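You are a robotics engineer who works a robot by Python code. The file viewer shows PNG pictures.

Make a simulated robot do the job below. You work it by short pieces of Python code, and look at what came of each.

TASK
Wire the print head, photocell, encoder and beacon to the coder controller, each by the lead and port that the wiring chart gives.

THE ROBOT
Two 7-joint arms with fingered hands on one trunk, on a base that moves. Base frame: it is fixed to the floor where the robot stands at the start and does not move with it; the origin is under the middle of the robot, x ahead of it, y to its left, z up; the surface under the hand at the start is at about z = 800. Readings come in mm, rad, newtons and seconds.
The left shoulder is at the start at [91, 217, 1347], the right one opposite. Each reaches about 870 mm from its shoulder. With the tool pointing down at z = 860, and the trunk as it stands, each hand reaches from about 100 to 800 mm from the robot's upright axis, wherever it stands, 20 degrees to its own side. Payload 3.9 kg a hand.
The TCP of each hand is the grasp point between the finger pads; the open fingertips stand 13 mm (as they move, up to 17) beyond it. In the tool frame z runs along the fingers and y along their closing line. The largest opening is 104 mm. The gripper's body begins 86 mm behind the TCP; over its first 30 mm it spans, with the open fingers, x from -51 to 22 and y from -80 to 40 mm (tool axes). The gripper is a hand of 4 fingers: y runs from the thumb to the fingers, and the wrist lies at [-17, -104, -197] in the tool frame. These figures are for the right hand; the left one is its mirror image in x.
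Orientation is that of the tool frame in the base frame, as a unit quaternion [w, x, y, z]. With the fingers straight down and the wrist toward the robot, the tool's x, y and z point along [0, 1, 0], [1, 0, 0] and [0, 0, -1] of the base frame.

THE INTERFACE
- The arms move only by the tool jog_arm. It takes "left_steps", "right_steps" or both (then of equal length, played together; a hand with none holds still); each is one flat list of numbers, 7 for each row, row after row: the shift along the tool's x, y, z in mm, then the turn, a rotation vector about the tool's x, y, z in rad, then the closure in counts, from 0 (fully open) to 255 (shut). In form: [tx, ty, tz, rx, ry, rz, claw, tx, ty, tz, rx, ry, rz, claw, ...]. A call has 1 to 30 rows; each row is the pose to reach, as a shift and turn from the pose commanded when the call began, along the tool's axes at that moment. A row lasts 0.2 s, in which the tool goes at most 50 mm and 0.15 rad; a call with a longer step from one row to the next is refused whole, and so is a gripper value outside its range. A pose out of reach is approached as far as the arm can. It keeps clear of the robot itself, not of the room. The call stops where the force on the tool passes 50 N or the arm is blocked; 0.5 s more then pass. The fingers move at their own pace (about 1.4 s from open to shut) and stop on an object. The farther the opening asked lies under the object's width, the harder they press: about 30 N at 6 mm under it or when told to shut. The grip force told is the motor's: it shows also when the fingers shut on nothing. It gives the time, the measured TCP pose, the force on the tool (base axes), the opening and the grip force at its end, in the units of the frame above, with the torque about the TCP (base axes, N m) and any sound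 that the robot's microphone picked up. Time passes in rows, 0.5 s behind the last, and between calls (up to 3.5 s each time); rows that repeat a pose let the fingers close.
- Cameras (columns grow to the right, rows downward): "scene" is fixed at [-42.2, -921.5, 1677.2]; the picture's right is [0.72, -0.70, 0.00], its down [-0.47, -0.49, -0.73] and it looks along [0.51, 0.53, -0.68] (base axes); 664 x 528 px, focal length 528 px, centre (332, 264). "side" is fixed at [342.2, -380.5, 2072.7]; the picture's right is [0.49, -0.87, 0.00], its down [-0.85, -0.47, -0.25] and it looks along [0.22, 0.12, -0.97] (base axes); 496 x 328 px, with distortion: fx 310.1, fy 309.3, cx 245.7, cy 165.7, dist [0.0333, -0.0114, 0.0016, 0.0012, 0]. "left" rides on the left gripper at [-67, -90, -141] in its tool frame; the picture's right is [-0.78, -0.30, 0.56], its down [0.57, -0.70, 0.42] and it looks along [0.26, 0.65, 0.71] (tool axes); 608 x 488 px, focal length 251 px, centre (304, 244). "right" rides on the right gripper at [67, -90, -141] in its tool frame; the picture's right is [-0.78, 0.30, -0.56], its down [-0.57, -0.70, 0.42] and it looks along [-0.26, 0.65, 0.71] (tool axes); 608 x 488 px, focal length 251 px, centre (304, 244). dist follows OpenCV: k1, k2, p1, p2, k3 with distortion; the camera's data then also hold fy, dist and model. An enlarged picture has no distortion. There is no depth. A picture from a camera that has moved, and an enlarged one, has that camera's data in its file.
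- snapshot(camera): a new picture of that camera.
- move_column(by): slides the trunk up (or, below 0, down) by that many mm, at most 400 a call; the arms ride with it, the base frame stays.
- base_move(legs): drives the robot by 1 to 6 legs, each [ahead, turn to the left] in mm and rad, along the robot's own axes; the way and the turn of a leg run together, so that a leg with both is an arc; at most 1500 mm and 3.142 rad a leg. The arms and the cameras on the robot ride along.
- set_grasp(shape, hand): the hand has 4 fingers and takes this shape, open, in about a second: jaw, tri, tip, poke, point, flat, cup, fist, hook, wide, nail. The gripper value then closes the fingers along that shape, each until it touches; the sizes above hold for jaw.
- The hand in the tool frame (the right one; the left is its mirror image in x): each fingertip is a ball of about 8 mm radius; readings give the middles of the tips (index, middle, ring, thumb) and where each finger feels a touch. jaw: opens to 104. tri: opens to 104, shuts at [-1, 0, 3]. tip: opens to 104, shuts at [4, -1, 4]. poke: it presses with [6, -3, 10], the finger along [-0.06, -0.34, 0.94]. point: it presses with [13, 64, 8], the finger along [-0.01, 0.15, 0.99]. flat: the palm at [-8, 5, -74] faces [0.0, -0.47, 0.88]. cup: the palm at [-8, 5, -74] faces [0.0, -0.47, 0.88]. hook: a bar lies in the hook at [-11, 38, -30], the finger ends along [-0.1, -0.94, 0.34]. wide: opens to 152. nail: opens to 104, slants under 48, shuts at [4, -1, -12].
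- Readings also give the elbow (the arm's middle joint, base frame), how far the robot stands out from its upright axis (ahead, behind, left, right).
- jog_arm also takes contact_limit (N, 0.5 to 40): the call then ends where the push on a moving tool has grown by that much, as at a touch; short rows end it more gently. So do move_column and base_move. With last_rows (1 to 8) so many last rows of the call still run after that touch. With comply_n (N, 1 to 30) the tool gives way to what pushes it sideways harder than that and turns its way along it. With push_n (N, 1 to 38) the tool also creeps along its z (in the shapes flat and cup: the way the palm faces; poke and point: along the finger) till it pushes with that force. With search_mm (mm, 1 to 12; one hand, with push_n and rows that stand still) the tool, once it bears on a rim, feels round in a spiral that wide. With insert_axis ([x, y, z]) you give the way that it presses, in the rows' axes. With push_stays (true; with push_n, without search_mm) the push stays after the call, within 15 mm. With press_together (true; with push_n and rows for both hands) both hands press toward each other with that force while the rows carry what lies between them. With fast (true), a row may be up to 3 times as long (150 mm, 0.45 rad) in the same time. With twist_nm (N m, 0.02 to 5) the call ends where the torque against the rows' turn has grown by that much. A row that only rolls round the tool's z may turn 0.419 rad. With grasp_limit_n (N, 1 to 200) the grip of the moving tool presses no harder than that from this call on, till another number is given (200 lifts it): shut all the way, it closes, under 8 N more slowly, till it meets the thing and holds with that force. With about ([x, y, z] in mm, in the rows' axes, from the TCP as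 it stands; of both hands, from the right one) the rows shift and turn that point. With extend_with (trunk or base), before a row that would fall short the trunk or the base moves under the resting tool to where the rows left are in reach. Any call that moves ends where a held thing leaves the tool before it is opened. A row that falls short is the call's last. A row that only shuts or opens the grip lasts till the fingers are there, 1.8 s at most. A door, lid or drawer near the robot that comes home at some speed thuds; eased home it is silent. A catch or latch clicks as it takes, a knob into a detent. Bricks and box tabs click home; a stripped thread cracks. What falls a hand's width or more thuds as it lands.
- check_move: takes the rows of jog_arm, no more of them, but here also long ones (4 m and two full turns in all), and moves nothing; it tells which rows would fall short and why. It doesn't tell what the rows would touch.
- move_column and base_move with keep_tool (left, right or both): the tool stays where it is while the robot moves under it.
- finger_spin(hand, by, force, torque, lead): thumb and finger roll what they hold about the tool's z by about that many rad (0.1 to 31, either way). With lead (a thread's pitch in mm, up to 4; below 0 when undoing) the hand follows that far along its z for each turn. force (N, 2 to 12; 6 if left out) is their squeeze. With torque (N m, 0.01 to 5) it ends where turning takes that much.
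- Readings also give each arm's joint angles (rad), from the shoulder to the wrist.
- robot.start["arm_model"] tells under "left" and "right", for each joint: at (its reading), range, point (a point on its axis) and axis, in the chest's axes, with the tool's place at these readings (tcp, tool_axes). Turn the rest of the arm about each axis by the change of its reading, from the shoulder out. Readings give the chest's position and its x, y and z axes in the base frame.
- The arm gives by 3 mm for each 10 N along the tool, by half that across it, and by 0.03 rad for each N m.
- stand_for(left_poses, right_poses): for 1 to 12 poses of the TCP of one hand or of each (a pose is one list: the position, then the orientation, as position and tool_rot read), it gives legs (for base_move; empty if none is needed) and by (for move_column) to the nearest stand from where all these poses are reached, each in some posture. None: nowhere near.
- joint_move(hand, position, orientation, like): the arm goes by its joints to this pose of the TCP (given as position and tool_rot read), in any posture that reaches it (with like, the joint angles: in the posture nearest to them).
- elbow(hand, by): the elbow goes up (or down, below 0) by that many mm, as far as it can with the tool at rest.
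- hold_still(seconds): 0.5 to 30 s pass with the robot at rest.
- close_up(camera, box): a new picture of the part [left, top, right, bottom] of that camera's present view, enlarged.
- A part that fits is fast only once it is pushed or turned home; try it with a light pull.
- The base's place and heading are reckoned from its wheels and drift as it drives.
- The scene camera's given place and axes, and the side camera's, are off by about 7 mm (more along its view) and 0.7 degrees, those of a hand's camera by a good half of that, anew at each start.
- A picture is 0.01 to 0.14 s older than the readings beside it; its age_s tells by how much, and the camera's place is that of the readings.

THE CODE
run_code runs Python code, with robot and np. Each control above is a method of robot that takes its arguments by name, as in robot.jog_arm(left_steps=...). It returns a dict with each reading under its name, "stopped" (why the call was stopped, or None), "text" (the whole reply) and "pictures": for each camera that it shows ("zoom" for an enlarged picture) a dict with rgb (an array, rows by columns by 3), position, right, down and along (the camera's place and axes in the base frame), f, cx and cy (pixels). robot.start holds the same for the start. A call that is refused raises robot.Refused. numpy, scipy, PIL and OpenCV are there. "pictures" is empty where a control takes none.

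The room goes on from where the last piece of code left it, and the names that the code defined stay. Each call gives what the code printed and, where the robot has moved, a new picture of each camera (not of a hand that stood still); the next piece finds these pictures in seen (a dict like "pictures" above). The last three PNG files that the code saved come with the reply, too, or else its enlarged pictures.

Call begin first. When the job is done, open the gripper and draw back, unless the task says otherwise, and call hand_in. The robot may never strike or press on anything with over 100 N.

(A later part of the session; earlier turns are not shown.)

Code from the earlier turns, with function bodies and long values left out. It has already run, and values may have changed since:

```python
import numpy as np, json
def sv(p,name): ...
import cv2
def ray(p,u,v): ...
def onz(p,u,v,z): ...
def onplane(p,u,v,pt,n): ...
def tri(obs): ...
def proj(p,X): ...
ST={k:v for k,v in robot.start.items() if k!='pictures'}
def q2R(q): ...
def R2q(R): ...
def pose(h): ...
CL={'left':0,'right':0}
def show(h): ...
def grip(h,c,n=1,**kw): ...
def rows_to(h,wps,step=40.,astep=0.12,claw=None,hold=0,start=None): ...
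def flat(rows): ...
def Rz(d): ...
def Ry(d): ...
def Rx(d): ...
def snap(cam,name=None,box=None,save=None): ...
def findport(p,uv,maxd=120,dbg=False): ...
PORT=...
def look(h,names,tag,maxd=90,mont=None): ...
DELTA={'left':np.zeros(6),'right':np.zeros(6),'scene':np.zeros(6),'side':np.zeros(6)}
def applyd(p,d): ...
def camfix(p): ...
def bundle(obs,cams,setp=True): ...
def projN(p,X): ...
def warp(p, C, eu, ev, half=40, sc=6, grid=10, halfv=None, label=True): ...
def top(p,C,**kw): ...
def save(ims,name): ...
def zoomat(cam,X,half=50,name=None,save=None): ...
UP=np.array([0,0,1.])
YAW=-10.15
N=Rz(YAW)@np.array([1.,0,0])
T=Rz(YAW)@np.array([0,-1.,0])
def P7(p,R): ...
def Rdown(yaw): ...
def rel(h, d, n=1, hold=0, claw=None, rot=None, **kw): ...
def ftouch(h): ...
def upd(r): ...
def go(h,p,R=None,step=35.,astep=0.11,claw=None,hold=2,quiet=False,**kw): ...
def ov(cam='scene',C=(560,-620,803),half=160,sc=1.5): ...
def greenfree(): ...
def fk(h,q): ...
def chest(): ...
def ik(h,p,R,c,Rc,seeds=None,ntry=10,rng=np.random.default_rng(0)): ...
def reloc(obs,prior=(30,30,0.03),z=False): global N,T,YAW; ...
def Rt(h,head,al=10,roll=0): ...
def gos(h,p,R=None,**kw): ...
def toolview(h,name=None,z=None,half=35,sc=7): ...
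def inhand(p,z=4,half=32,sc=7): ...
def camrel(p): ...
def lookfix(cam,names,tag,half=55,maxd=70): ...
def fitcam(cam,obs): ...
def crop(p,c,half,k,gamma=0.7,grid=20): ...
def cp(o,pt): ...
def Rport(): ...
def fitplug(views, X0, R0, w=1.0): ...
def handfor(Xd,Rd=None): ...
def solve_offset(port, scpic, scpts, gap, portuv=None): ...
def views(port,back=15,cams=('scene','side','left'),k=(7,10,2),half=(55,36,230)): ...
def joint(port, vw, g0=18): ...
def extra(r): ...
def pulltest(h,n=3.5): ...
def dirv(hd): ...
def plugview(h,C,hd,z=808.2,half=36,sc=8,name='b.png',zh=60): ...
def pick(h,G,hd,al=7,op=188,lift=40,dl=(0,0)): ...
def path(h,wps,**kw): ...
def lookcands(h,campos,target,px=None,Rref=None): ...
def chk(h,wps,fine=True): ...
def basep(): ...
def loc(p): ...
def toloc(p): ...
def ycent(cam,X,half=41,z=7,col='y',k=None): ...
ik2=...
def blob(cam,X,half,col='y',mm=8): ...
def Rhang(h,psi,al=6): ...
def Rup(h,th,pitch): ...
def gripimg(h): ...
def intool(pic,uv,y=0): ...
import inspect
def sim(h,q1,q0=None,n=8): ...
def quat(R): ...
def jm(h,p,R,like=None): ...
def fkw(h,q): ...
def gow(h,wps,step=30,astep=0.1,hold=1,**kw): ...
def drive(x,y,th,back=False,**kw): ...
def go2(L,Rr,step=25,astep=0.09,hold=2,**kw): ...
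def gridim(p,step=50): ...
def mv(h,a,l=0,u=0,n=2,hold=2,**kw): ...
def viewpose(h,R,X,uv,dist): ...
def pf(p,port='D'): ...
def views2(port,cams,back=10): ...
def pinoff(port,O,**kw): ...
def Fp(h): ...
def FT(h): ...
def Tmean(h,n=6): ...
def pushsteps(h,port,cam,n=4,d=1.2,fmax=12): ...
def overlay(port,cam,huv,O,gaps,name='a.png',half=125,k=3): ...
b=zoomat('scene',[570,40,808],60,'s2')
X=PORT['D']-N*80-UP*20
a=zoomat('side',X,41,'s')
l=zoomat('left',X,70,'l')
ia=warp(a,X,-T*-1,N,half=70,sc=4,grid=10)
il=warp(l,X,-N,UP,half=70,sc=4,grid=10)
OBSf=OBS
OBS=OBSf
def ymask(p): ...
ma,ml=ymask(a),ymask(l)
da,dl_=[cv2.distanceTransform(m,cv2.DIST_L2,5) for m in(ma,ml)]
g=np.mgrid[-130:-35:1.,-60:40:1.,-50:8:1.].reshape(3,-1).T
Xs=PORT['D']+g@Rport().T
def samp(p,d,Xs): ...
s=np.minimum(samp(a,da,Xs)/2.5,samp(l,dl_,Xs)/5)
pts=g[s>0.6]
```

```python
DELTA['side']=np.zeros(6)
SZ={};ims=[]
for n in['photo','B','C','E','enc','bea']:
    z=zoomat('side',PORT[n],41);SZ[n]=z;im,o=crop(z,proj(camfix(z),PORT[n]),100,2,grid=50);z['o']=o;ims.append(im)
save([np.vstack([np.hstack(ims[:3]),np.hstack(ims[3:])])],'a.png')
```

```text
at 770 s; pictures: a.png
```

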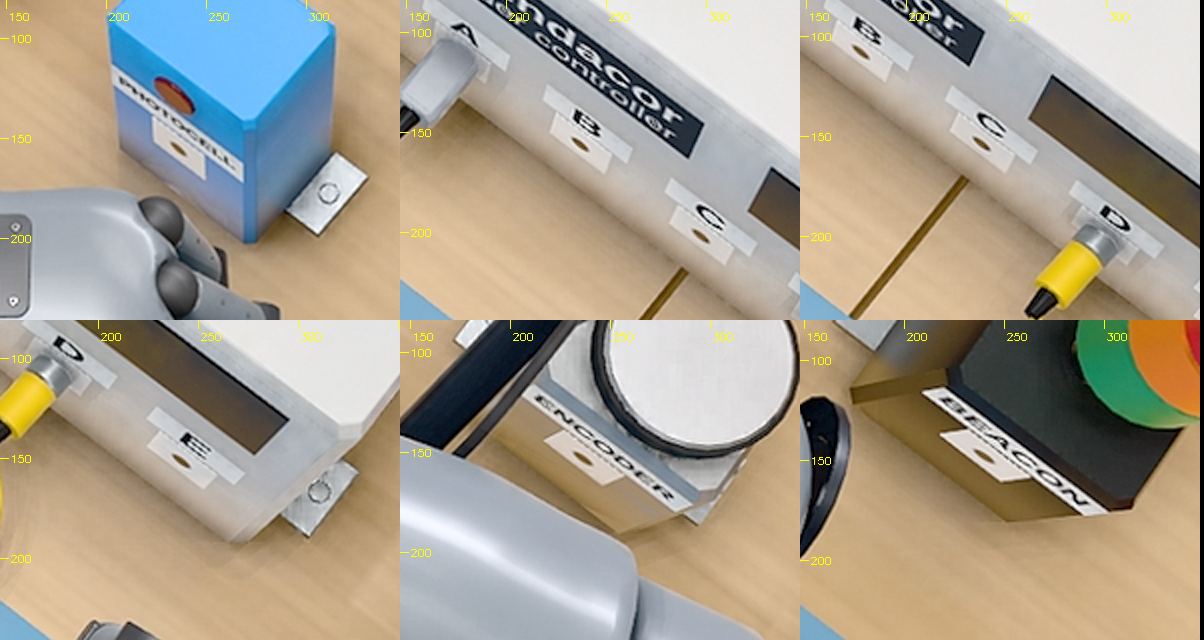

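```python
pk={'photo':(178,148),'B':(180,145),'C':(182,146),'E':(181,143),'enc':(184,138),'bea':(186,138)}
fitcam('side',[dict(h='side',n=n,tag='s',uv=cp(SZ[n]['o'],v)+0.25,p=SZ[n]) for n,v in pk.items()])
s=np.minimum(samp(a,da,Xs)/2.5,samp(l,dl_,Xs)/5)
pts=g[s>0.5]
for n0 in range(-40,-125,-6):
    k=pts[(pts[:,0]<=n0)&(pts[:,0]>n0-6)]
    if len(k): print(n0,k.mean(0).round(),k.std(0).round(),len(k))
```

```text
[5.18 3.77 1.24] [-0.02  0.06  0.36] [-0.1  0.1 -0.   0.  -0.1 -0.5  0.5 -0.1  0.1  0.7 -0.2 -0.1]
-40 [-43.  -6.  -5.] [2. 3. 2.] 97
-46 [-48. -12. -11.] [2. 2. 2.] 94
-52 [-54. -16. -16.] [2. 1. 2.] 90
-58 [-60. -18. -21.] [2. 1. 2.] 82
-64 [-66. -19. -26.] [2. 1. 2.] 78
-70 [-72. -18. -30.] [2. 1. 2.] 47
-76 [-78. -16. -34.] [2. 1. 1.] 51
-82 [-85. -10. -38.] [2. 2. 2.] 59
-88 [-91.  -2. -39.] [2. 3. 2.] 105
-94 [-97.  16. -39.] [ 2. 11.  8.] 216
-100 [-102.   27.  -21.] [2. 6. 5.] 128
-106 [-106.   38.  -11.] [0. 1. 1.] 12
at 770 s; pictures: none, as the robot has not moved
```

```python
def PD(a,l,u,port='D'): return PORT[port]+N*a-T*l+UP*u
def fam(h,p,R,n=14,mx=4):
    seenq=[]
    for c_,q,m,e in ik2(h,p,R,ntry=n):
        if all(np.abs(q-s).max()>0.6 for s in seenq):
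            seenq.append(q);print('   ',round(c_,2),q,round(m,2),toloc(e-[0,0,1000]).round())
        if len(seenq)>=mx:break
    return seenq
Rc_=Rt('right',YAW+14,15,5)
wp=[(PD(-64,-19,50),Rc_),(PD(-64,-19,-35),Rc_),(PD(-130,-10,20),Rt('right',YAW+5,15,15)),(PD(-250,0,50),Rt('right',YAW-5,15,30)),(PD(-220,80,200),Rt('right',YAW-20,15,40)),(PD(-170,200,330),Rt('right',YAW-35,15,50))]
print(chk('right',wp))
for ps in(-30,-60,-90):
    print(ps);fam('left',PD(-170,200,100),Rhang('left',YAW+ps))
```

```text
every row is in reach
-30
    0.0 [-0.06  0.5  -0.65  1.84 -1.23  0.51  0.03] 0.68 [ 74. 344. 986.]
    0.0 [ 0.98  1.   -1.64  1.87 -1.97 -0.48  1.56] 0.64 [ 284.  417. 1177.]
    0.0 [ 0.13  0.74 -0.95  1.93 -0.57  0.22 -0.44] 0.58 [ 123.  398. 1024.]
    0.11 [-0.22  0.26 -0.49  2.19  1.24 -0.76 -2.54] 0.32 [ 27. 284. 968.]
-60
    0.0 [ 0.71  0.93 -1.38  1.7  -0.12  0.76 -0.6 ] 0.82 [ 250.  416. 1119.]
    0.0 [ 0.2   0.45 -0.55  1.51 -1.13  1.18 -0.03] 0.82 [154. 330. 992.]
    0.01 [ 1.49  0.81 -2.1   1.58 -2.39 -0.96  2.21] 0.47 [ 353.  339. 1269.]
    0.23 [ 0.05  0.13 -0.21  1.88  1.59 -1.47 -2.74] 0.26 [115. 252. 964.]
-90
    0.0 [ 1.05  0.68 -1.65  1.18 -0.13  1.43 -0.58] 0.58 [ 328.  336. 1147.]
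at 770 s; pictures: scene, side
```

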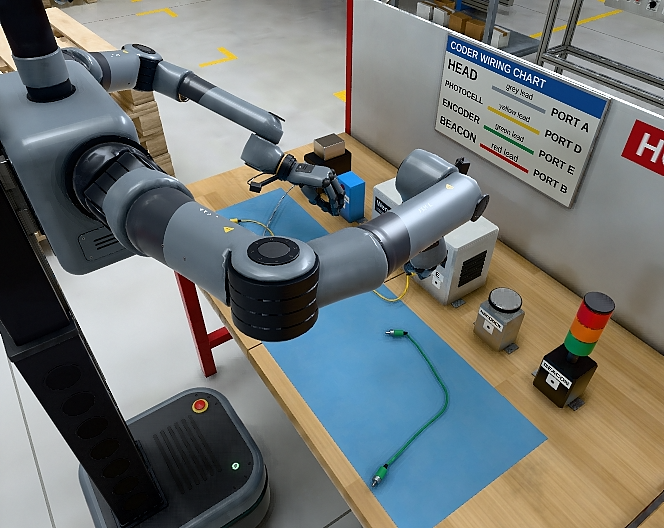

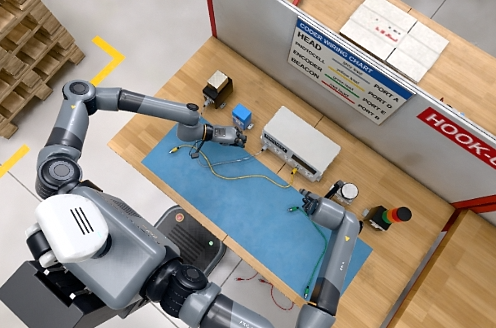

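```python
r=upd(robot.set_grasp(shape='tip',hand='right'));CL['right']=0
r=grip('right',185,n=2,grasp_limit_n=5);print(ST['right_fingertips'],ST['right_finger_gap'])
r=gos('right',PD(-66,-19,90),Rc_,step=30)
r=gos('right',PD(-66,-19,10),Rc_,step=20)
l=zoomat('left',PD(-60,-19,-10),70,'l');a=zoomat('right',PD(-60,-19,-20),80,'r')
save([l['rgb'],a['rgb']],'a.png')
```

```text
[[8.8, 21.2, 3.6], [-11.1, -2.9, -46.3], [-29.8, -6.0, -53.8], [-0.2, -21.3, 3.4]] 28.6
right p [ 641.  -431.6  939.8] x [0.96 0.04 0.26] z [ 0.26  0.1  -0.96] F [0.0, 0.1, -0.3] T [0.01, -0.03, 0.02] gap 28.6 gf 0.1 stop None
right p [ 643.2 -428.1  859.8] x [0.96 0.04 0.26] z [ 0.25  0.1  -0.96] F [-0.4, 0.3, 0.1] T [0.01, -0.02, -0.02] gap 28.6 gf 0.1 stop None
at 777 s; pictures: scene, right, side, a.png
```

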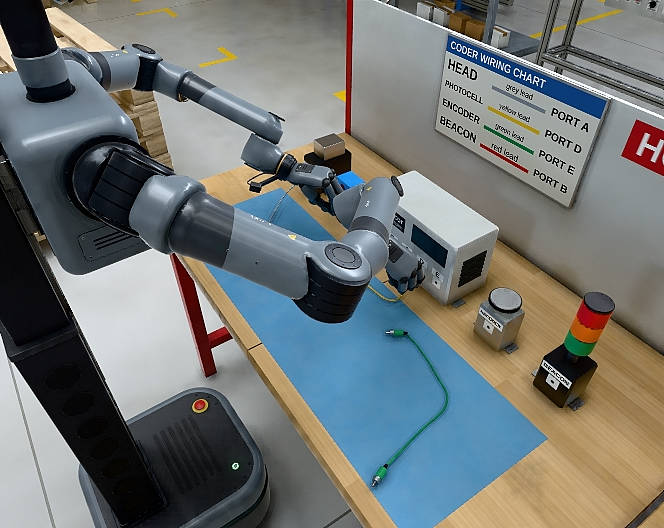

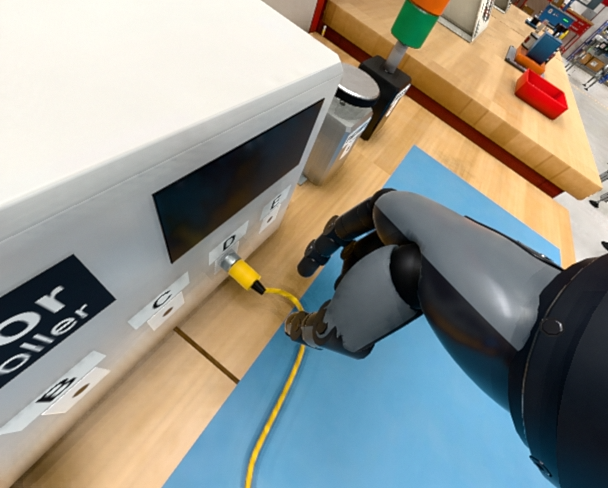

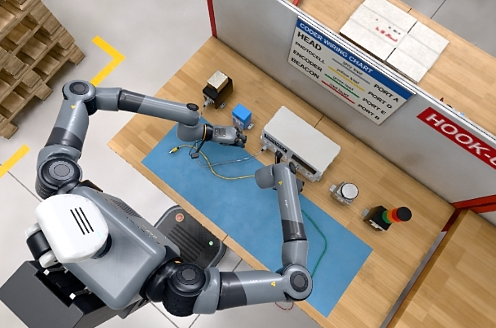

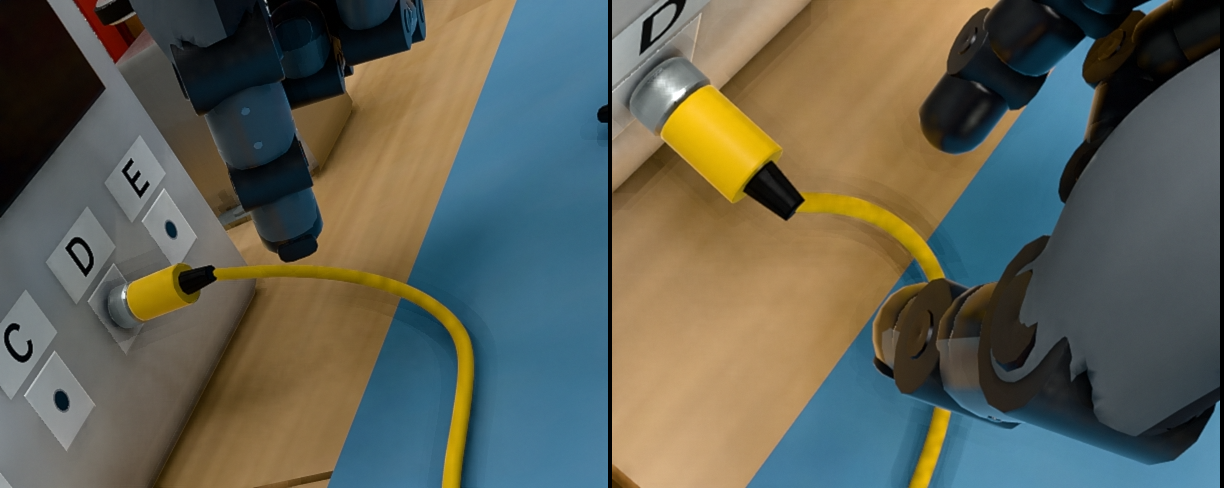

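```python
r=mv('right',1,0,-30,n=6,hold=0)
r=mv('right',0,0,-16,n=12,hold=1,contact_limit=2.5)
l0=zoomat('left',PD(-60,-19,-20),70,'l')
r=mv('right',0,0,1,n=1,hold=0)
r=grip('right',255,n=3);show('right');print(ST['right_fingertips'],ST.get('right_touch') if 'right_touch' in r else None)
l=zoomat('left',PD(-60,-19,-20),70,'l');a=zoomat('right',PD(-60,-19,-20),60,'r')
save([l0['rgb'],l['rgb']],'a.png');save([a['rgb']],'b.png')
```

```text
right p [ 643.6 -428.3  831.4] x [0.96 0.04 0.26] z [ 0.25  0.1  -0.96] F [0.5, 0.4, -1.0] T [0.01, 0.02, 0.03] gap 28.6 gf 0.0 stop None
right p [ 645.3 -428.9  814.5] x [0.96 0.04 0.26] z [ 0.25  0.1  -0.96] F [-0.4, 0.5, 0.3] T [0.01, -0.01, -0.01] gap 28.6 gf 0.0 stop None
right p [ 644.9 -428.2  816.1] x [0.96 0.04 0.26] z [ 0.25  0.1  -0.96] F [0.6, 0.3, -0.4] T [-0.03, -0.02, -0.01] gap 28.6 gf 0.2 stop None
right p [ 644.7 -428.5  815.9] x [0.96 0.04 0.26] z [ 0.25  0.1  -0.96] F [-1.2, -0.4, 0.5] T [0.0, 0.01, -0.01] gap 0.0 gf 5.3 stop None
[[7.7, 1.1, 3.4], [-11.4, -3.2, -49.7], [-29.4, -7.5, -57.0], [-0.2, -6.4, 3.4]] None
at 783 s; pictures: scene, right, side, a.png, b.png
```

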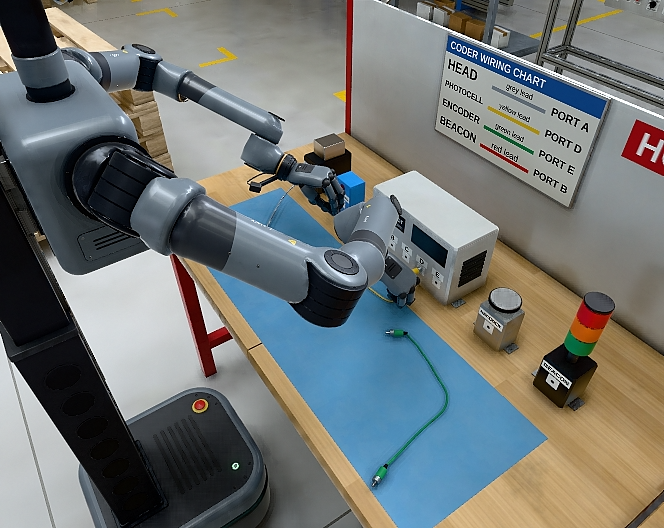

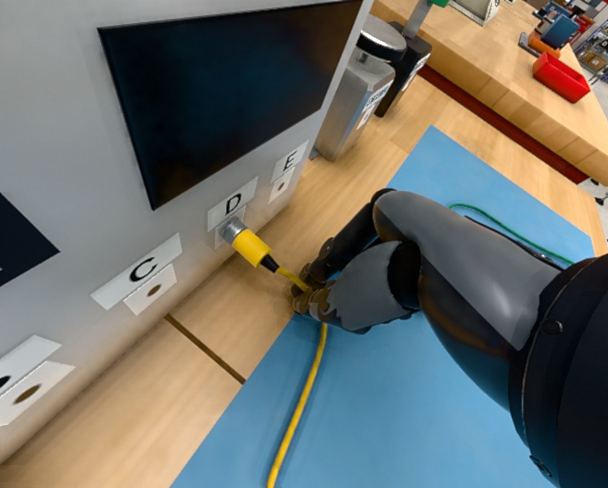

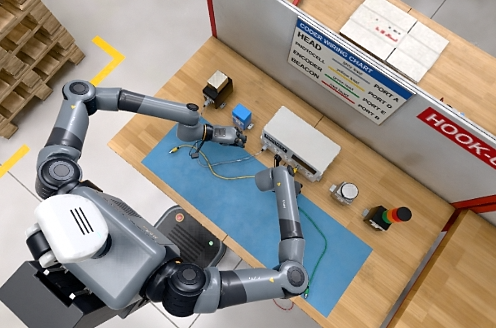

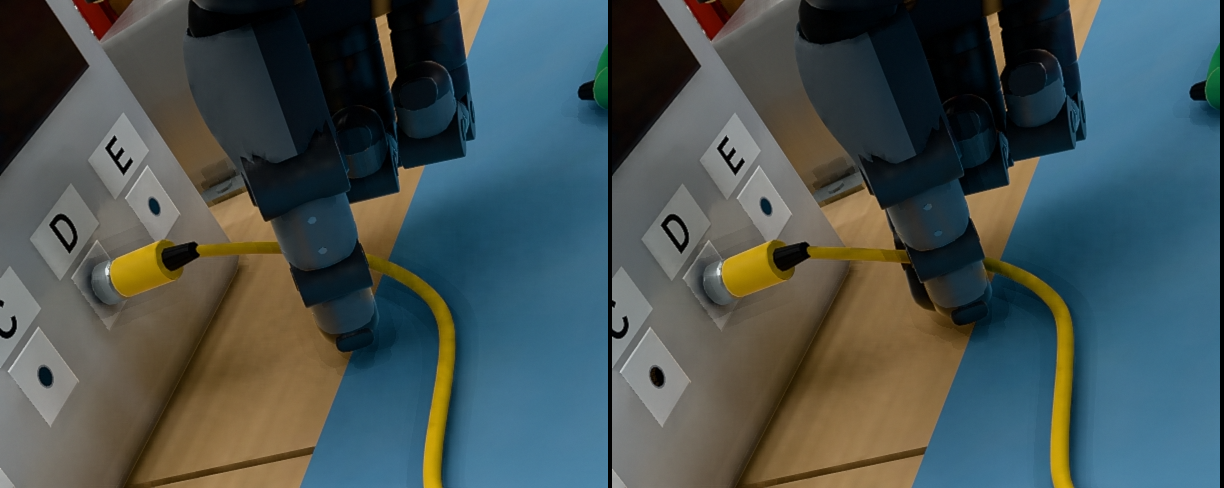

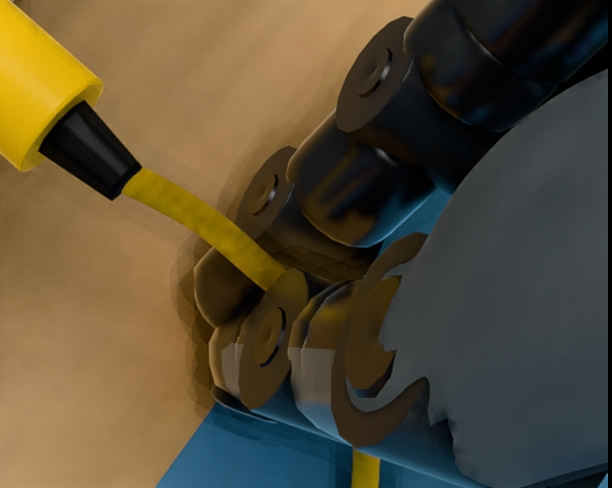

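```python
r=gos('left',pose('left')[0]+UP*130-N*40-T*60,step=35)
Rh=Rhang('left',YAW-55);pw=PD(-250,370,170)
qs=fam('left',pw,Rh)
def jpath(h,q1,n=10,pend=None):
    q0=np.array(ST[h+'_joint angles']);W=[fkw(h,q0+(np.array(q1)-q0)*s) for s in np.linspace(0,1,n+1)[1:]]
    if pend is not None: W[-1]=pend
    return W
q1=min([o[1] for o in ik2('left',pw,Rh)],key=lambda q:np.abs(q-[0.7,1.1,-1.2,1.9,-0.3,0.8,-0.6]).sum());print(q1,ST['left_joint angles'])
sim('left',q1)
W=jpath('left',q1,pend=(pw,Rh));print(chk('left',W))
```

```text
left p [ 642.8 -121.9 1041.4] x [ 0.89  0.47 -0.  ] z [ 0.25 -0.47 -0.85] F [-0.5, -0.5, 1.0] T [-0.05, -0.02, -0.02] gap 0.2 gf 8.0 stop None
    0.0 [-0.25  0.65 -0.07  1.94 -1.04  1.42  0.09] 0.57 [  24.  396. 1017.]
    0.01 [-0.08  1.39 -0.6   2.06 -0.31  1.   -0.46] 0.45 [  80.  505. 1175.]
    0.38 [-0.28  0.46  0.18  2.28  2.03 -1.55 -2.64] 0.24 [ 14. 356. 993.]
    0.93 [ 1.69  1.52 -2.32  2.05 -2.7  -1.05  2.31] 0.17 [ 211.  471. 1341.]
[ 0.24  1.59 -1.01  2.14 -0.04  0.95 -0.7 ] [1.325, 1.391, -1.482, 2.107, -2.386, 0.086, -2.302]
0.0 [ 511.   31. 1041.] plug [-0.79 -0.61  0.  ] z [ 0.32 -0.42 -0.85] wrist [ 407.  195. 1152.] elb [ 245.  461. 1298.]
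0.12 [ 486.   41. 1017.] plug [-0.48 -0.75  0.46] z [ 0.05 -0.55 -0.84] wrist [ 392.  200. 1142.] elb [ 233.  471. 1280.]
0.25 [ 460.   49. 1001.] plug [ 0.02 -0.7   0.71] z [-0.13 -0.71 -0.69] wrist [ 382.  208. 1136.] elb [ 218.  479. 1265.]
0.38 [436.  56. 991.] plug [ 0.54 -0.49  0.68] z [-0.18 -0.86 -0.47] wrist [ 377.  220. 1130.] elb [ 202.  487. 1253.]
0.5 [415.  63. 988.] plug [ 0.9  -0.2   0.39] z [-0.1  -0.96 -0.25] wrist [ 375.  236. 1123.] elb [ 185.  494. 1244.]
0.62 [398.  71. 990.] plug [ 0.99  0.08 -0.07] z [ 0.07 -0.99 -0.09] wrist [ 375.  256. 1113.] elb [ 167.  500. 1237.]
0.75 [386.  83. 998.] plug [ 0.81  0.24 -0.54] z [ 0.27 -0.96 -0.02] wrist [ 375.  281. 1099.] elb [ 149.  504. 1233.]
0.88 [ 382.   98. 1008.] plug [ 0.41  0.24 -0.88] z [ 0.44 -0.89 -0.04] wrist [ 371.  309. 1081.] elb [ 131.  508. 1232.]
1.0 [ 384.  120. 1021.] plug [-0.06  0.09 -0.99] z [ 0.56 -0.82 -0.1 ] wrist [ 361.  339. 1058.] elb [ 114.  511. 1233.]
left hand would fall short: row 14, 15, 16, 17, 18, 19, 20 (row 14: joint 5, 7 at its end (1 is at the shoulder); short by 3.0 mm and 2.147 rad; another posture of the arm reaches the last pose; with extend_with the robot looks for a place from which the rows are in reach)
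at 785 s; pictures: scene, left, side
```

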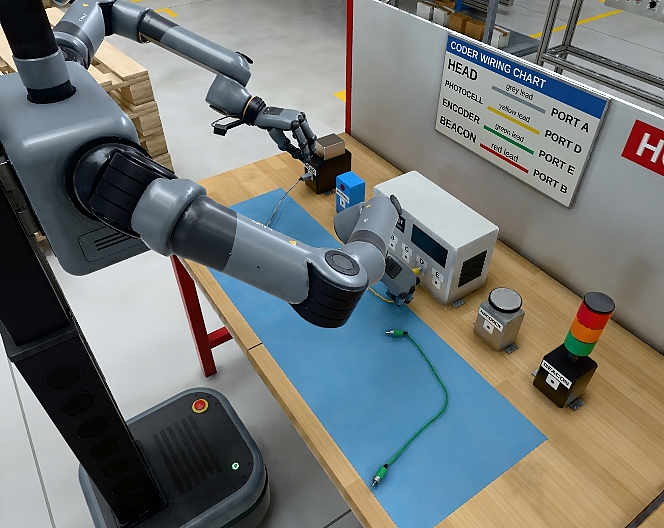

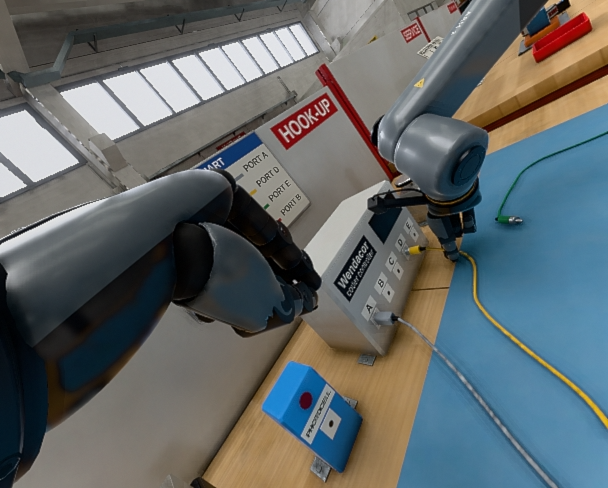

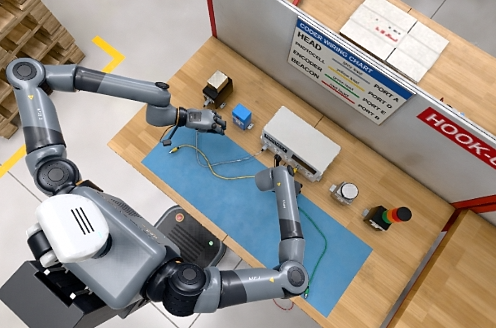

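```python
r=gow('left',W[:5],step=35,astep=0.12,hold=0)
r=gow('left',W[5:],step=35,astep=0.12)
r=grip('left',170,n=1)
r=go('right',PD(-110,-12,5),Rt('right',YAW+8,15,10),step=5,hold=2,contact_limit=2.5)
print(extra(r))
```

```text
left p [551.6 -76.4 987.7] x [-0.86  0.34 -0.39] z [-0.26 -0.93 -0.25] F [-0.7, -0.5, 0.4] T [-0.03, -0.03, 0.0] gap 0.2 gf 8.0 stop None
   q [0.909, 1.501, -1.407, 2.128, -1.161, 0.466, -1.539] ['time_s: 789.6']
left p [ 530.   -13.3 1021.3] x [ 0.04 -0.1   0.99] z [ 0.42 -0.9  -0.1 ] F [0.0, 0.2, 0.2] T [0.03, -0.01, 0.04] gap 0.2 gf 8.7 stop None
   q [0.653, 1.679, -1.485, 2.192, 0.115, 0.953, -0.855] ['time_s: 794.2']
right p [ 631.6 -426.6  829.2] x [ 0.97 -0.    0.25] z [ 0.25  0.12 -0.96] F [1.5, -0.1, 0.1] T [-0.03, 0.0, -0.02] gap 0.0 gf 4.6 stop stopped in row 6 (right hand): the force on the tool changed by as much as was asked; the commanded pose now lies on the row's line, as far along as the tool got
['time_s: 797.0', "stopped in row 6 (right hand): the force on the tool changed by as much as was asked; the commanded pose now lies on the row's line, as far along as the tool got"]
at 797 s; pictures: scene, right, left, side
```

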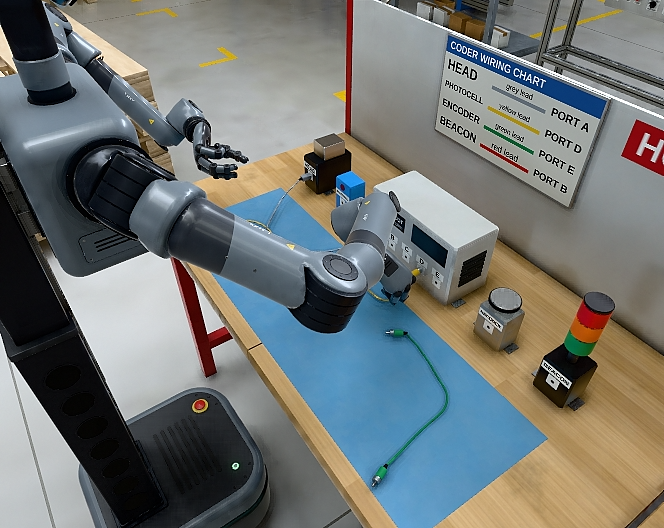

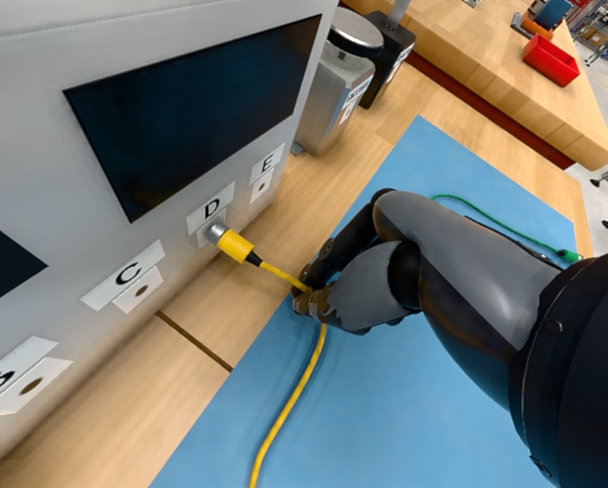

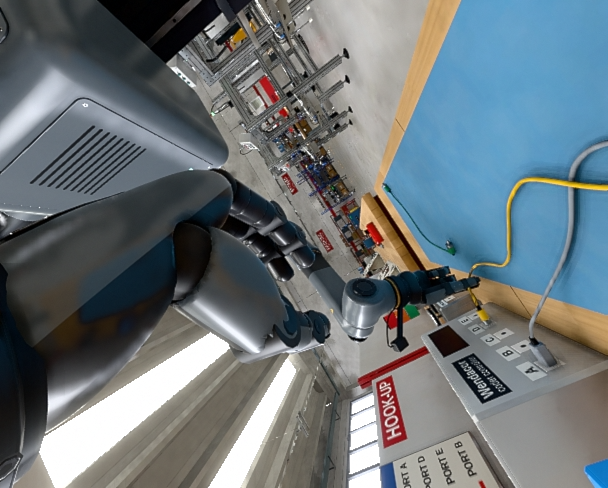

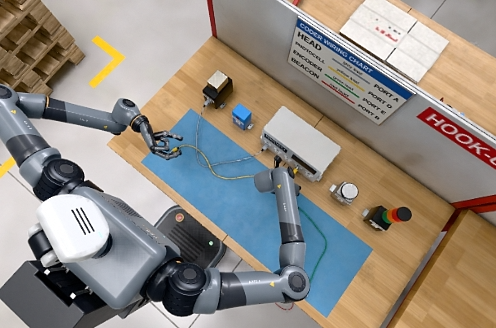

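```python
r=mv('right',5,0,-4,n=2,hold=1)
r=grip('right',245,n=3);show('right');print(ST['right_fingertips'])
a0=gripimg('right')
r=go('right',PD(-110,-12,5),Rt('right',YAW+8,15,10),step=4,hold=3,contact_limit=3)
a1=gripimg('right');save([a0['rgb'],a1['rgb']],'a.png');print(extra(r),Fp('right'))
```

```text
right p [ 634.7 -426.1  823.4] x [ 0.97 -0.    0.25] z [ 0.25  0.12 -0.96] F [-0.5, 0.0, 0.0] T [0.0, 0.0, 0.0] gap 0.0 gf 4.8 stop None
right p [ 635.2 -426.   823.9] x [ 0.97 -0.    0.25] z [ 0.25  0.12 -0.96] F [0.0, 0.0, 0.3] T [0.02, -0.01, -0.05] gap 3.4 gf 0.0 stop None
[[6.3, 8.7, 4.6], [-11.1, -3.9, -45.9], [-29.9, -7.0, -54.6], [-0.6, -10.5, 3.3]]
right p [ 603.  -414.5  855.5] x [ 0.96 -0.08  0.26] z [ 0.27  0.16 -0.95] F [1.0, -0.1, -0.6] T [-0.02, -0.02, -0.01] gap 8.5 gf 4.7 stop None
['time_s: 802.8'] [ 0.9  0.1 -0.1]
at 803 s; pictures: scene, right, side, a.png
```

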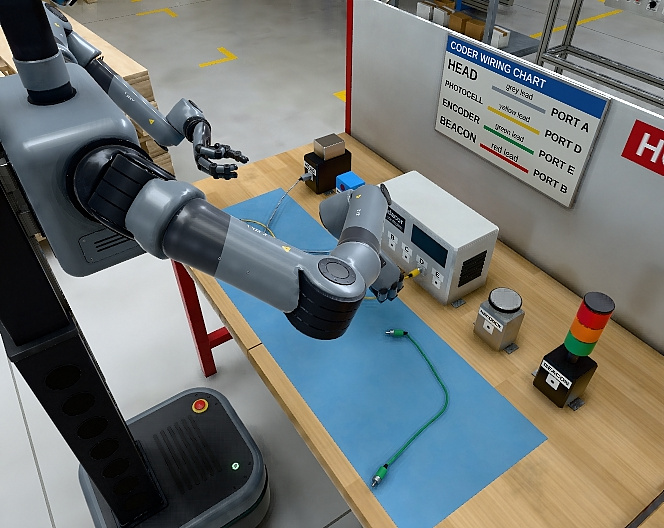

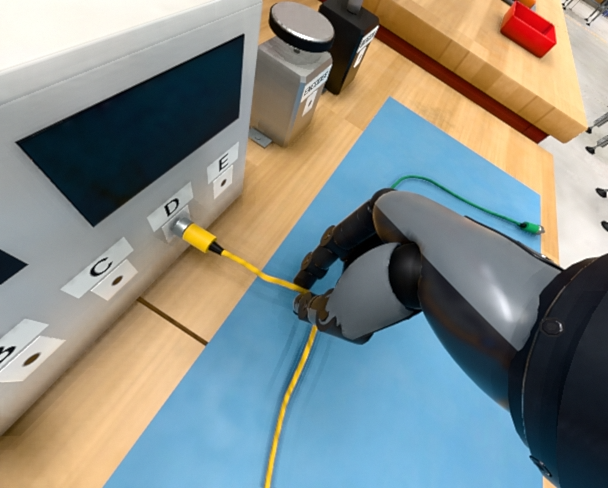

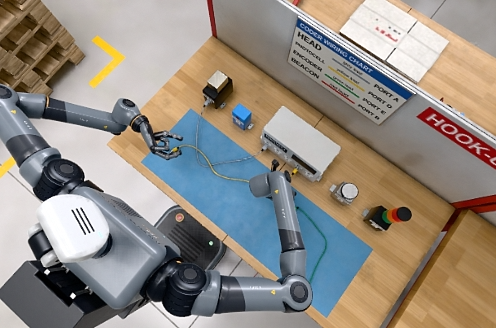

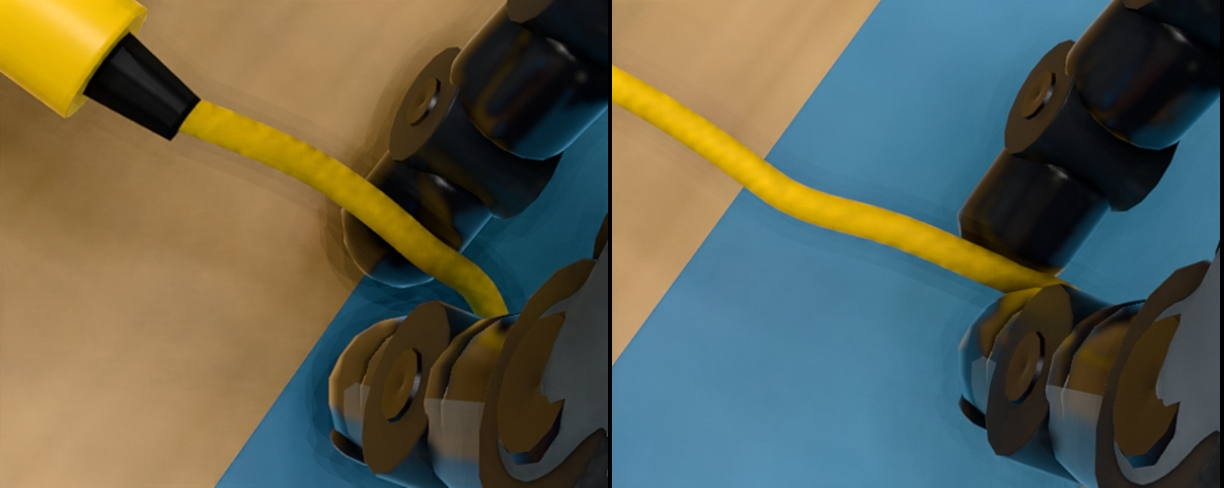

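```python
print(ST['text'])
l=zoomat('left',pose('right')[0],60,'l');s=zoomat('scene',pose('right')[0],55);save([l['rgb'],s['rgb'][:488]],'a.png')
```

```text
time_s: 802.8
left_position: [531.6, -12.9, 1020.8]
left_tool_rot: [0.359, 0.626, -0.401, 0.565]
left_contact_force: [-0.4, -0.1, 0.3]
left_mean force: [-0.24, 0.14, 0.06]
left_wrist_torque: [0.0, 0.01, -0.04]
left_finger_gap: 33.0
left_grip_force: 0.1
left_shape: tri
left_fingertips: [[-9.6, 24.9, 3.9], [10.8, 25.6, 4.4], [30.1, -7.2, -53.4], [0.1, -26.1, 3.4]]
left_joint angles: [0.653, 1.677, -1.485, 2.19, 0.113, 0.953, -0.855]
left_elbow: [349.9, 410.7, 1271.0]
right_position: [603.0, -414.5, 855.5]
right_tool_rot: [-0.083, 0.987, -0.03, 0.133]
right_contact_force: [1.0, -0.1, -0.6]
right_mean force: [0.91, -0.07, -0.08]
right_wrist_torque: [-0.02, -0.02, -0.01]
right_finger_gap: 8.5
right_grip_force: 4.7
right_shape: tip
right_fingertips: [[7.9, 8.3, 3.2], [-11.0, -5.4, -48.8], [-29.9, -7.0, -56.8], [-0.1, -7.8, 2.1]]
right_joint angles: [0.703, 1.127, -0.983, 1.826, -2.431, 1.527, -0.724]
right_elbow: [289.5, -555.3, 1157.6]
right joints allow a turn about the tool's z of: [5.061, -3.491]
trunk travel left (down, up): [-697.0, 243.0]
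robot x, y, heading: [133.1, -69.5, -0.167]
stands out: [549.0, 242.0, 580.0, 526.0]
chest position: [133.8, -69.2, 1244.2]
chest axes: [[0.9863, -0.1649, -0.0004], [0.1649, 0.9863, 0.0], [0.0004, 0.0, 1.0]]
at 803 s; pictures: a.png
```

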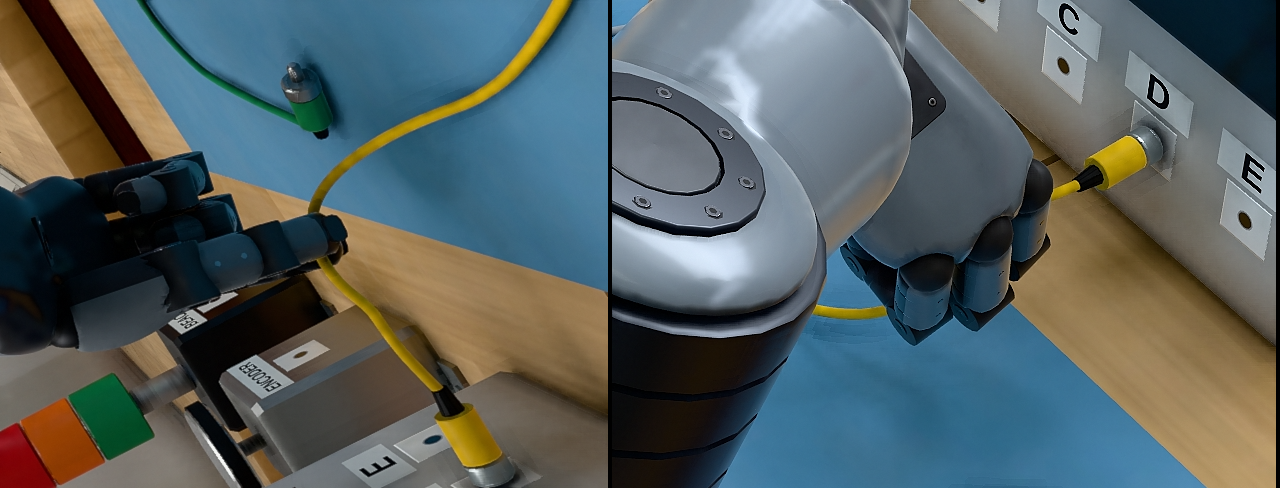

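```python
r=grip('right',245,n=2,grasp_limit_n=1);show('right');print(ST['right_fingertips'])
r=go('right',PD(-170,-5,-15),Rt('right',YAW+0,10,20),step=4,hold=3,contact_limit=3)
print(extra(r),Fp('right'),ST['right_fingertips']);a1=gripimg('right');save([a1['rgb']],'a.png')
```

```text
right p [ 602.7 -414.5  855.5] x [ 0.96 -0.08  0.26] z [ 0.27  0.16 -0.95] F [1.8, -0.4, 0.2] T [-0.04, 0.0, -0.01] gap 1.7 gf 1.6 stop None
[[7.6, 9.1, 3.8], [-11.2, -3.8, -51.4], [-30.6, -6.4, -57.9], [0.9, -7.5, 2.9]]
right p [ 580.6 -409.   849.4] x [ 0.96 -0.14  0.23] z [ 0.26  0.2  -0.95] F [1.0, 0.0, 0.2] T [0.02, -0.03, 0.03] gap 5.5 gf 0.1 stop stopped in row 7 (right hand): the held thing left the tool; the commanded pose is now the measured one
['time_s: 805.6', 'stopped in row 7 (right hand): the held thing left the tool; the commanded pose is now the measured one'] [1.2 0.  0.1] [[7.6, 9.1, 3.8], [-11.0, -3.8, -45.5], [-29.5, -7.5, -54.0], [-0.4, -10.7, 2.9]]
at 806 s; pictures: scene, right, side, a.png
```

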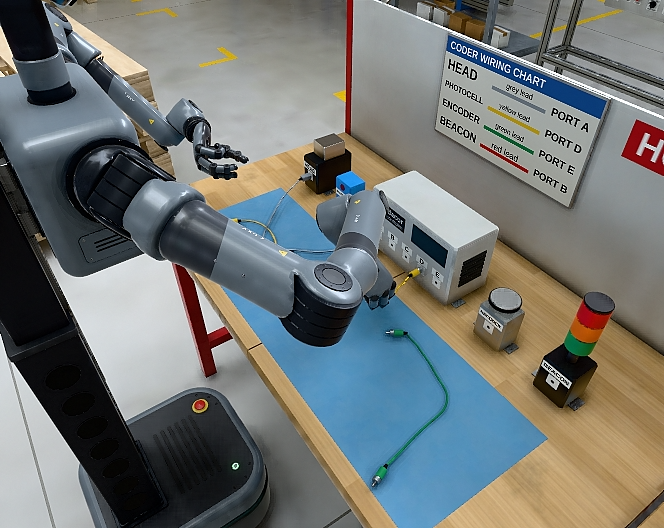

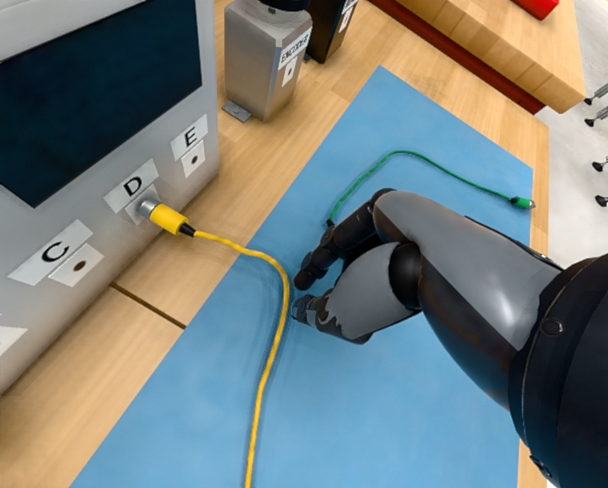

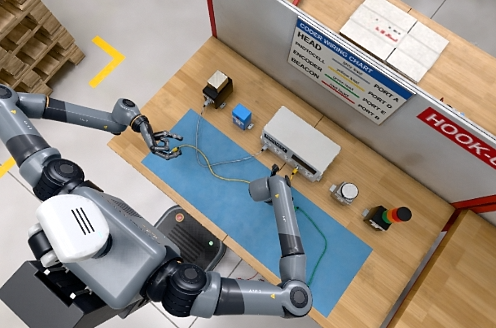

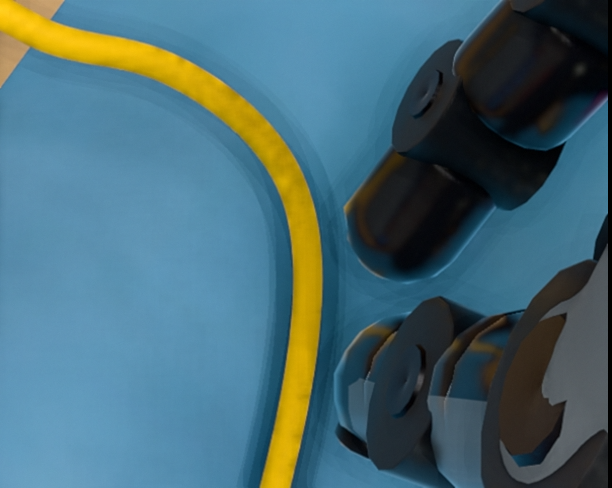

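```python
r=gos('right',PD(-120,-5,90),Rt('right',YAW+5,10,5),step=25)
r=upd(robot.set_grasp(shape='nail',hand='right'));CL['right']=0
ims=[]
for c in(140,190,215,235,255):
    r=grip('right',c,n=2,grasp_limit_n=5);print(c,ST['right_fingertips'],ST['right_finger_gap'])
    ims.append(cv2.resize(snap('right',None,[216,210,376,338])['rgb'],(400,320)))
ims.append(cv2.resize(zoomat('left',pose('right')[0],50)['rgb'],(400,320)))
save([np.vstack([np.hstack(ims[:3]),np.hstack(ims[3:])])],'a.png')
```

```text
right p [ 593.2 -405.8  941.5] x [ 0.98 -0.1   0.17] z [ 0.18  0.07 -0.98] F [0.0, -0.6, 0.7] T [0.02, 0.01, -0.03] gap 5.5 gf 0.1 stop None
140 [[10.2, 30.6, -11.4], [-11.0, -3.8, -45.5], [-29.5, -7.5, -54.0], [-0.6, -32.3, -12.8]] 46.5
190 [[8.3, 20.7, -11.6], [-11.0, -3.8, -45.5], [-29.5, -7.5, -54.0], [0.6, -21.6, -12.5]] 27.3
215 [[8.9, 15.2, -11.9], [-10.6, -2.6, -46.1], [-29.5, -7.5, -54.0], [1.5, -16.9, -13.1]] 16.1
235 [[7.6, 9.3, -12.1], [-11.1, -4.2, -45.3], [-29.5, -7.5, -54.0], [1.0, -13.1, -13.4]] 7.4
255 [[6.9, 2.5, -11.8], [-11.2, -4.3, -49.7], [-30.7, -6.7, -58.2], [1.0, -6.6, -13.2]] 0.1
at 816 s; pictures: scene, right, side, a.png
```

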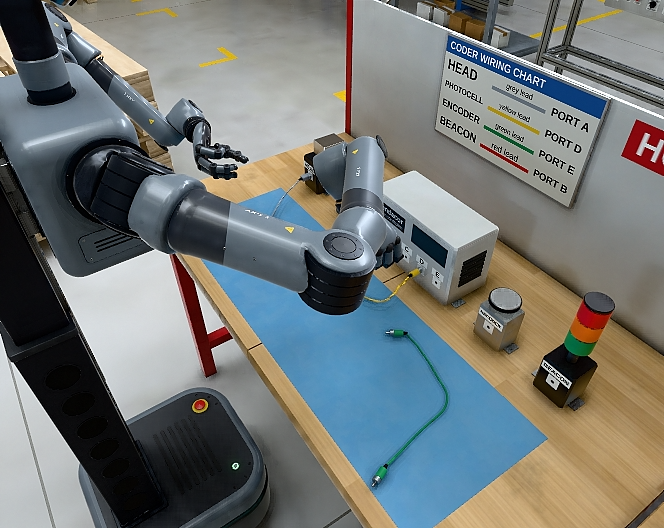

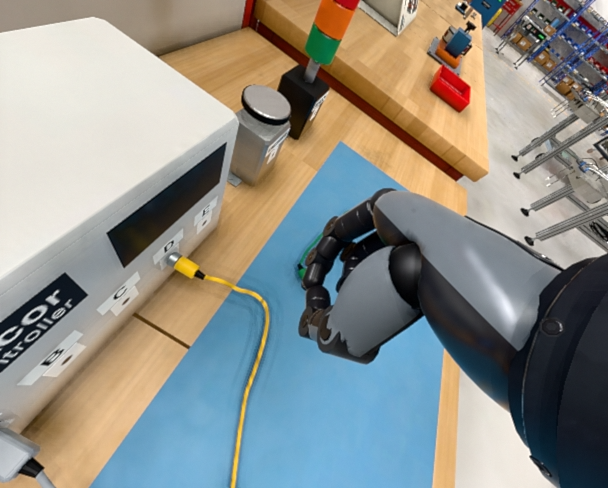

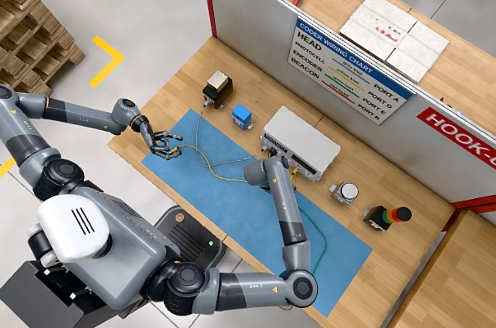

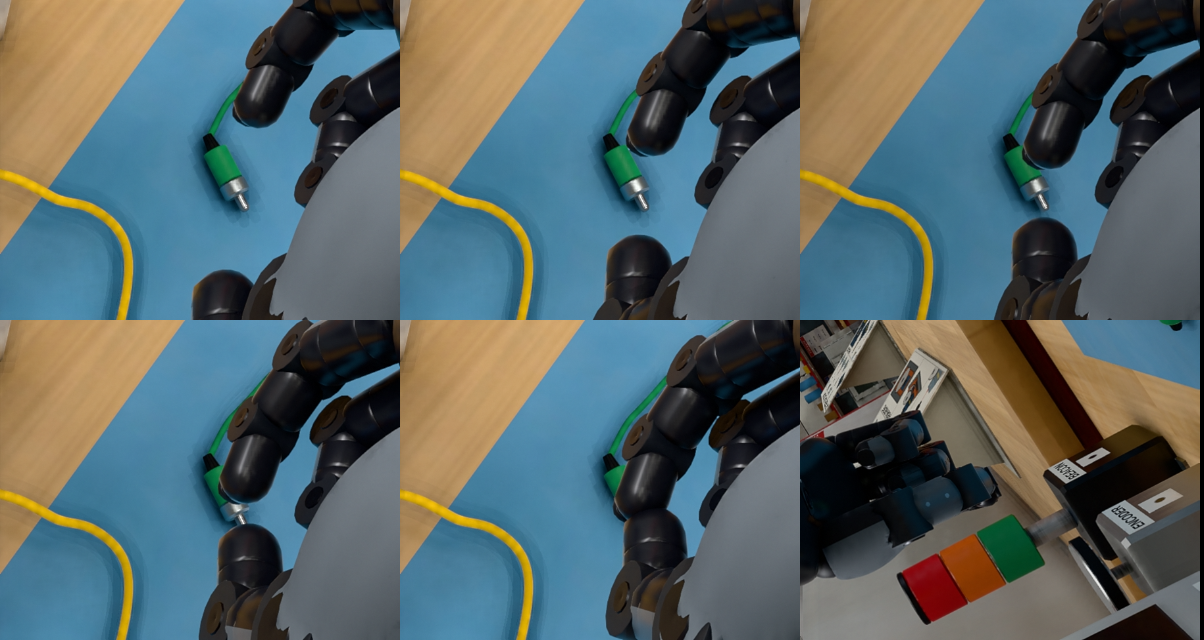

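```python
X=PD(-80,0,-20)
a=zoomat('scene',X,55);b=zoomat('right',X,70);c=zoomat('left',X,60)
def cable3d(pics,g,Xs,mask=ymask,rad=2.0):
    s=np.ones(len(Xs))*9
    for p in pics:
        q=camfix(p);d=cv2.distanceTransform(cv2.dilate(mask(p),np.ones((5,5),np.uint8)),cv2.DIST_L2,5)
        s=np.minimum(s,samp(p,d,Xs)/(rad*q['f']/np.linalg.norm(q['position']-Xs.mean(0))))
    return g[s>0.55]
for pair in([a,b],[b,c],[a,c]):
    pts=cable3d(pair,g,Xs);print()
    for n0 in range(-40,-125,-10):
        k=pts[(pts[:,0]<=n0)&(pts[:,0]>n0-10)]
        if len(k): print(n0,k.mean(0).round(),k.std(0).round(),len(k))
```

```text
-40 [-45.  -7.   1.] [3. 1. 2.] 243
-50 [-54. -10.   0.] [3. 1. 2.] 234
-60 [-64. -12.  -1.] [3. 1. 2.] 202
-70 [-75. -14.  -3.] [3. 1. 2.] 189
-80 [-84. -18.  -5.] [3. 1. 3.] 214
-90 [-94. -20.  -9.] [3. 1. 2.] 153
-100 [-104.  -19.  -16.] [3. 1. 3.] 143
-110 [-115.  -13.  -24.] [3. 4. 3.] 152
-120 [-125.    7.  -33.] [3. 8. 3.] 304

-40 [-45.  -9.  -6.] [3. 2. 2.] 199
-50 [-55. -12.  -6.] [3. 2. 2.] 213
-60 [-64. -14.  -7.] [3. 1. 2.] 208
-70 [-74. -16.  -9.] [3. 2. 2.] 178
-80 [-85. -20. -11.] [3. 2. 2.] 176
-90 [-95. -22. -15.] [3. 1. 2.] 188
-100 [-105.  -21.  -21.] [3. 2. 3.] 229
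-110 [-116.  -15.  -31.] [3. 5. 6.] 586
-120 [-125.    6.  -34.] [ 3. 13. 10.] 2715

-40 [-45.  -5.  -4.] [3. 2. 1.] 219
-50 [-55.  -7.  -5.] [3. 2. 1.] 235
-60 [-65.  -9.  -6.] [3. 2. 1.] 216
-70 [-75. -12.  -7.] [3. 2. 2.] 232
-80 [-84. -16. -10.] [3. 2. 2.] 212
-90 [-94. -18. -14.] [3. 1. 2.] 158
-100 [-104.  -18.  -19.] [3. 1. 2.] 153
-110 [-115.  -11.  -26.] [3. 3. 2.] 175
-120 [-125.    5.  -32.] [3. 7. 2.] 335
at 816 s; pictures: 1243_zoom.png, 1245_zoom.png, 1247_zoom.png
```

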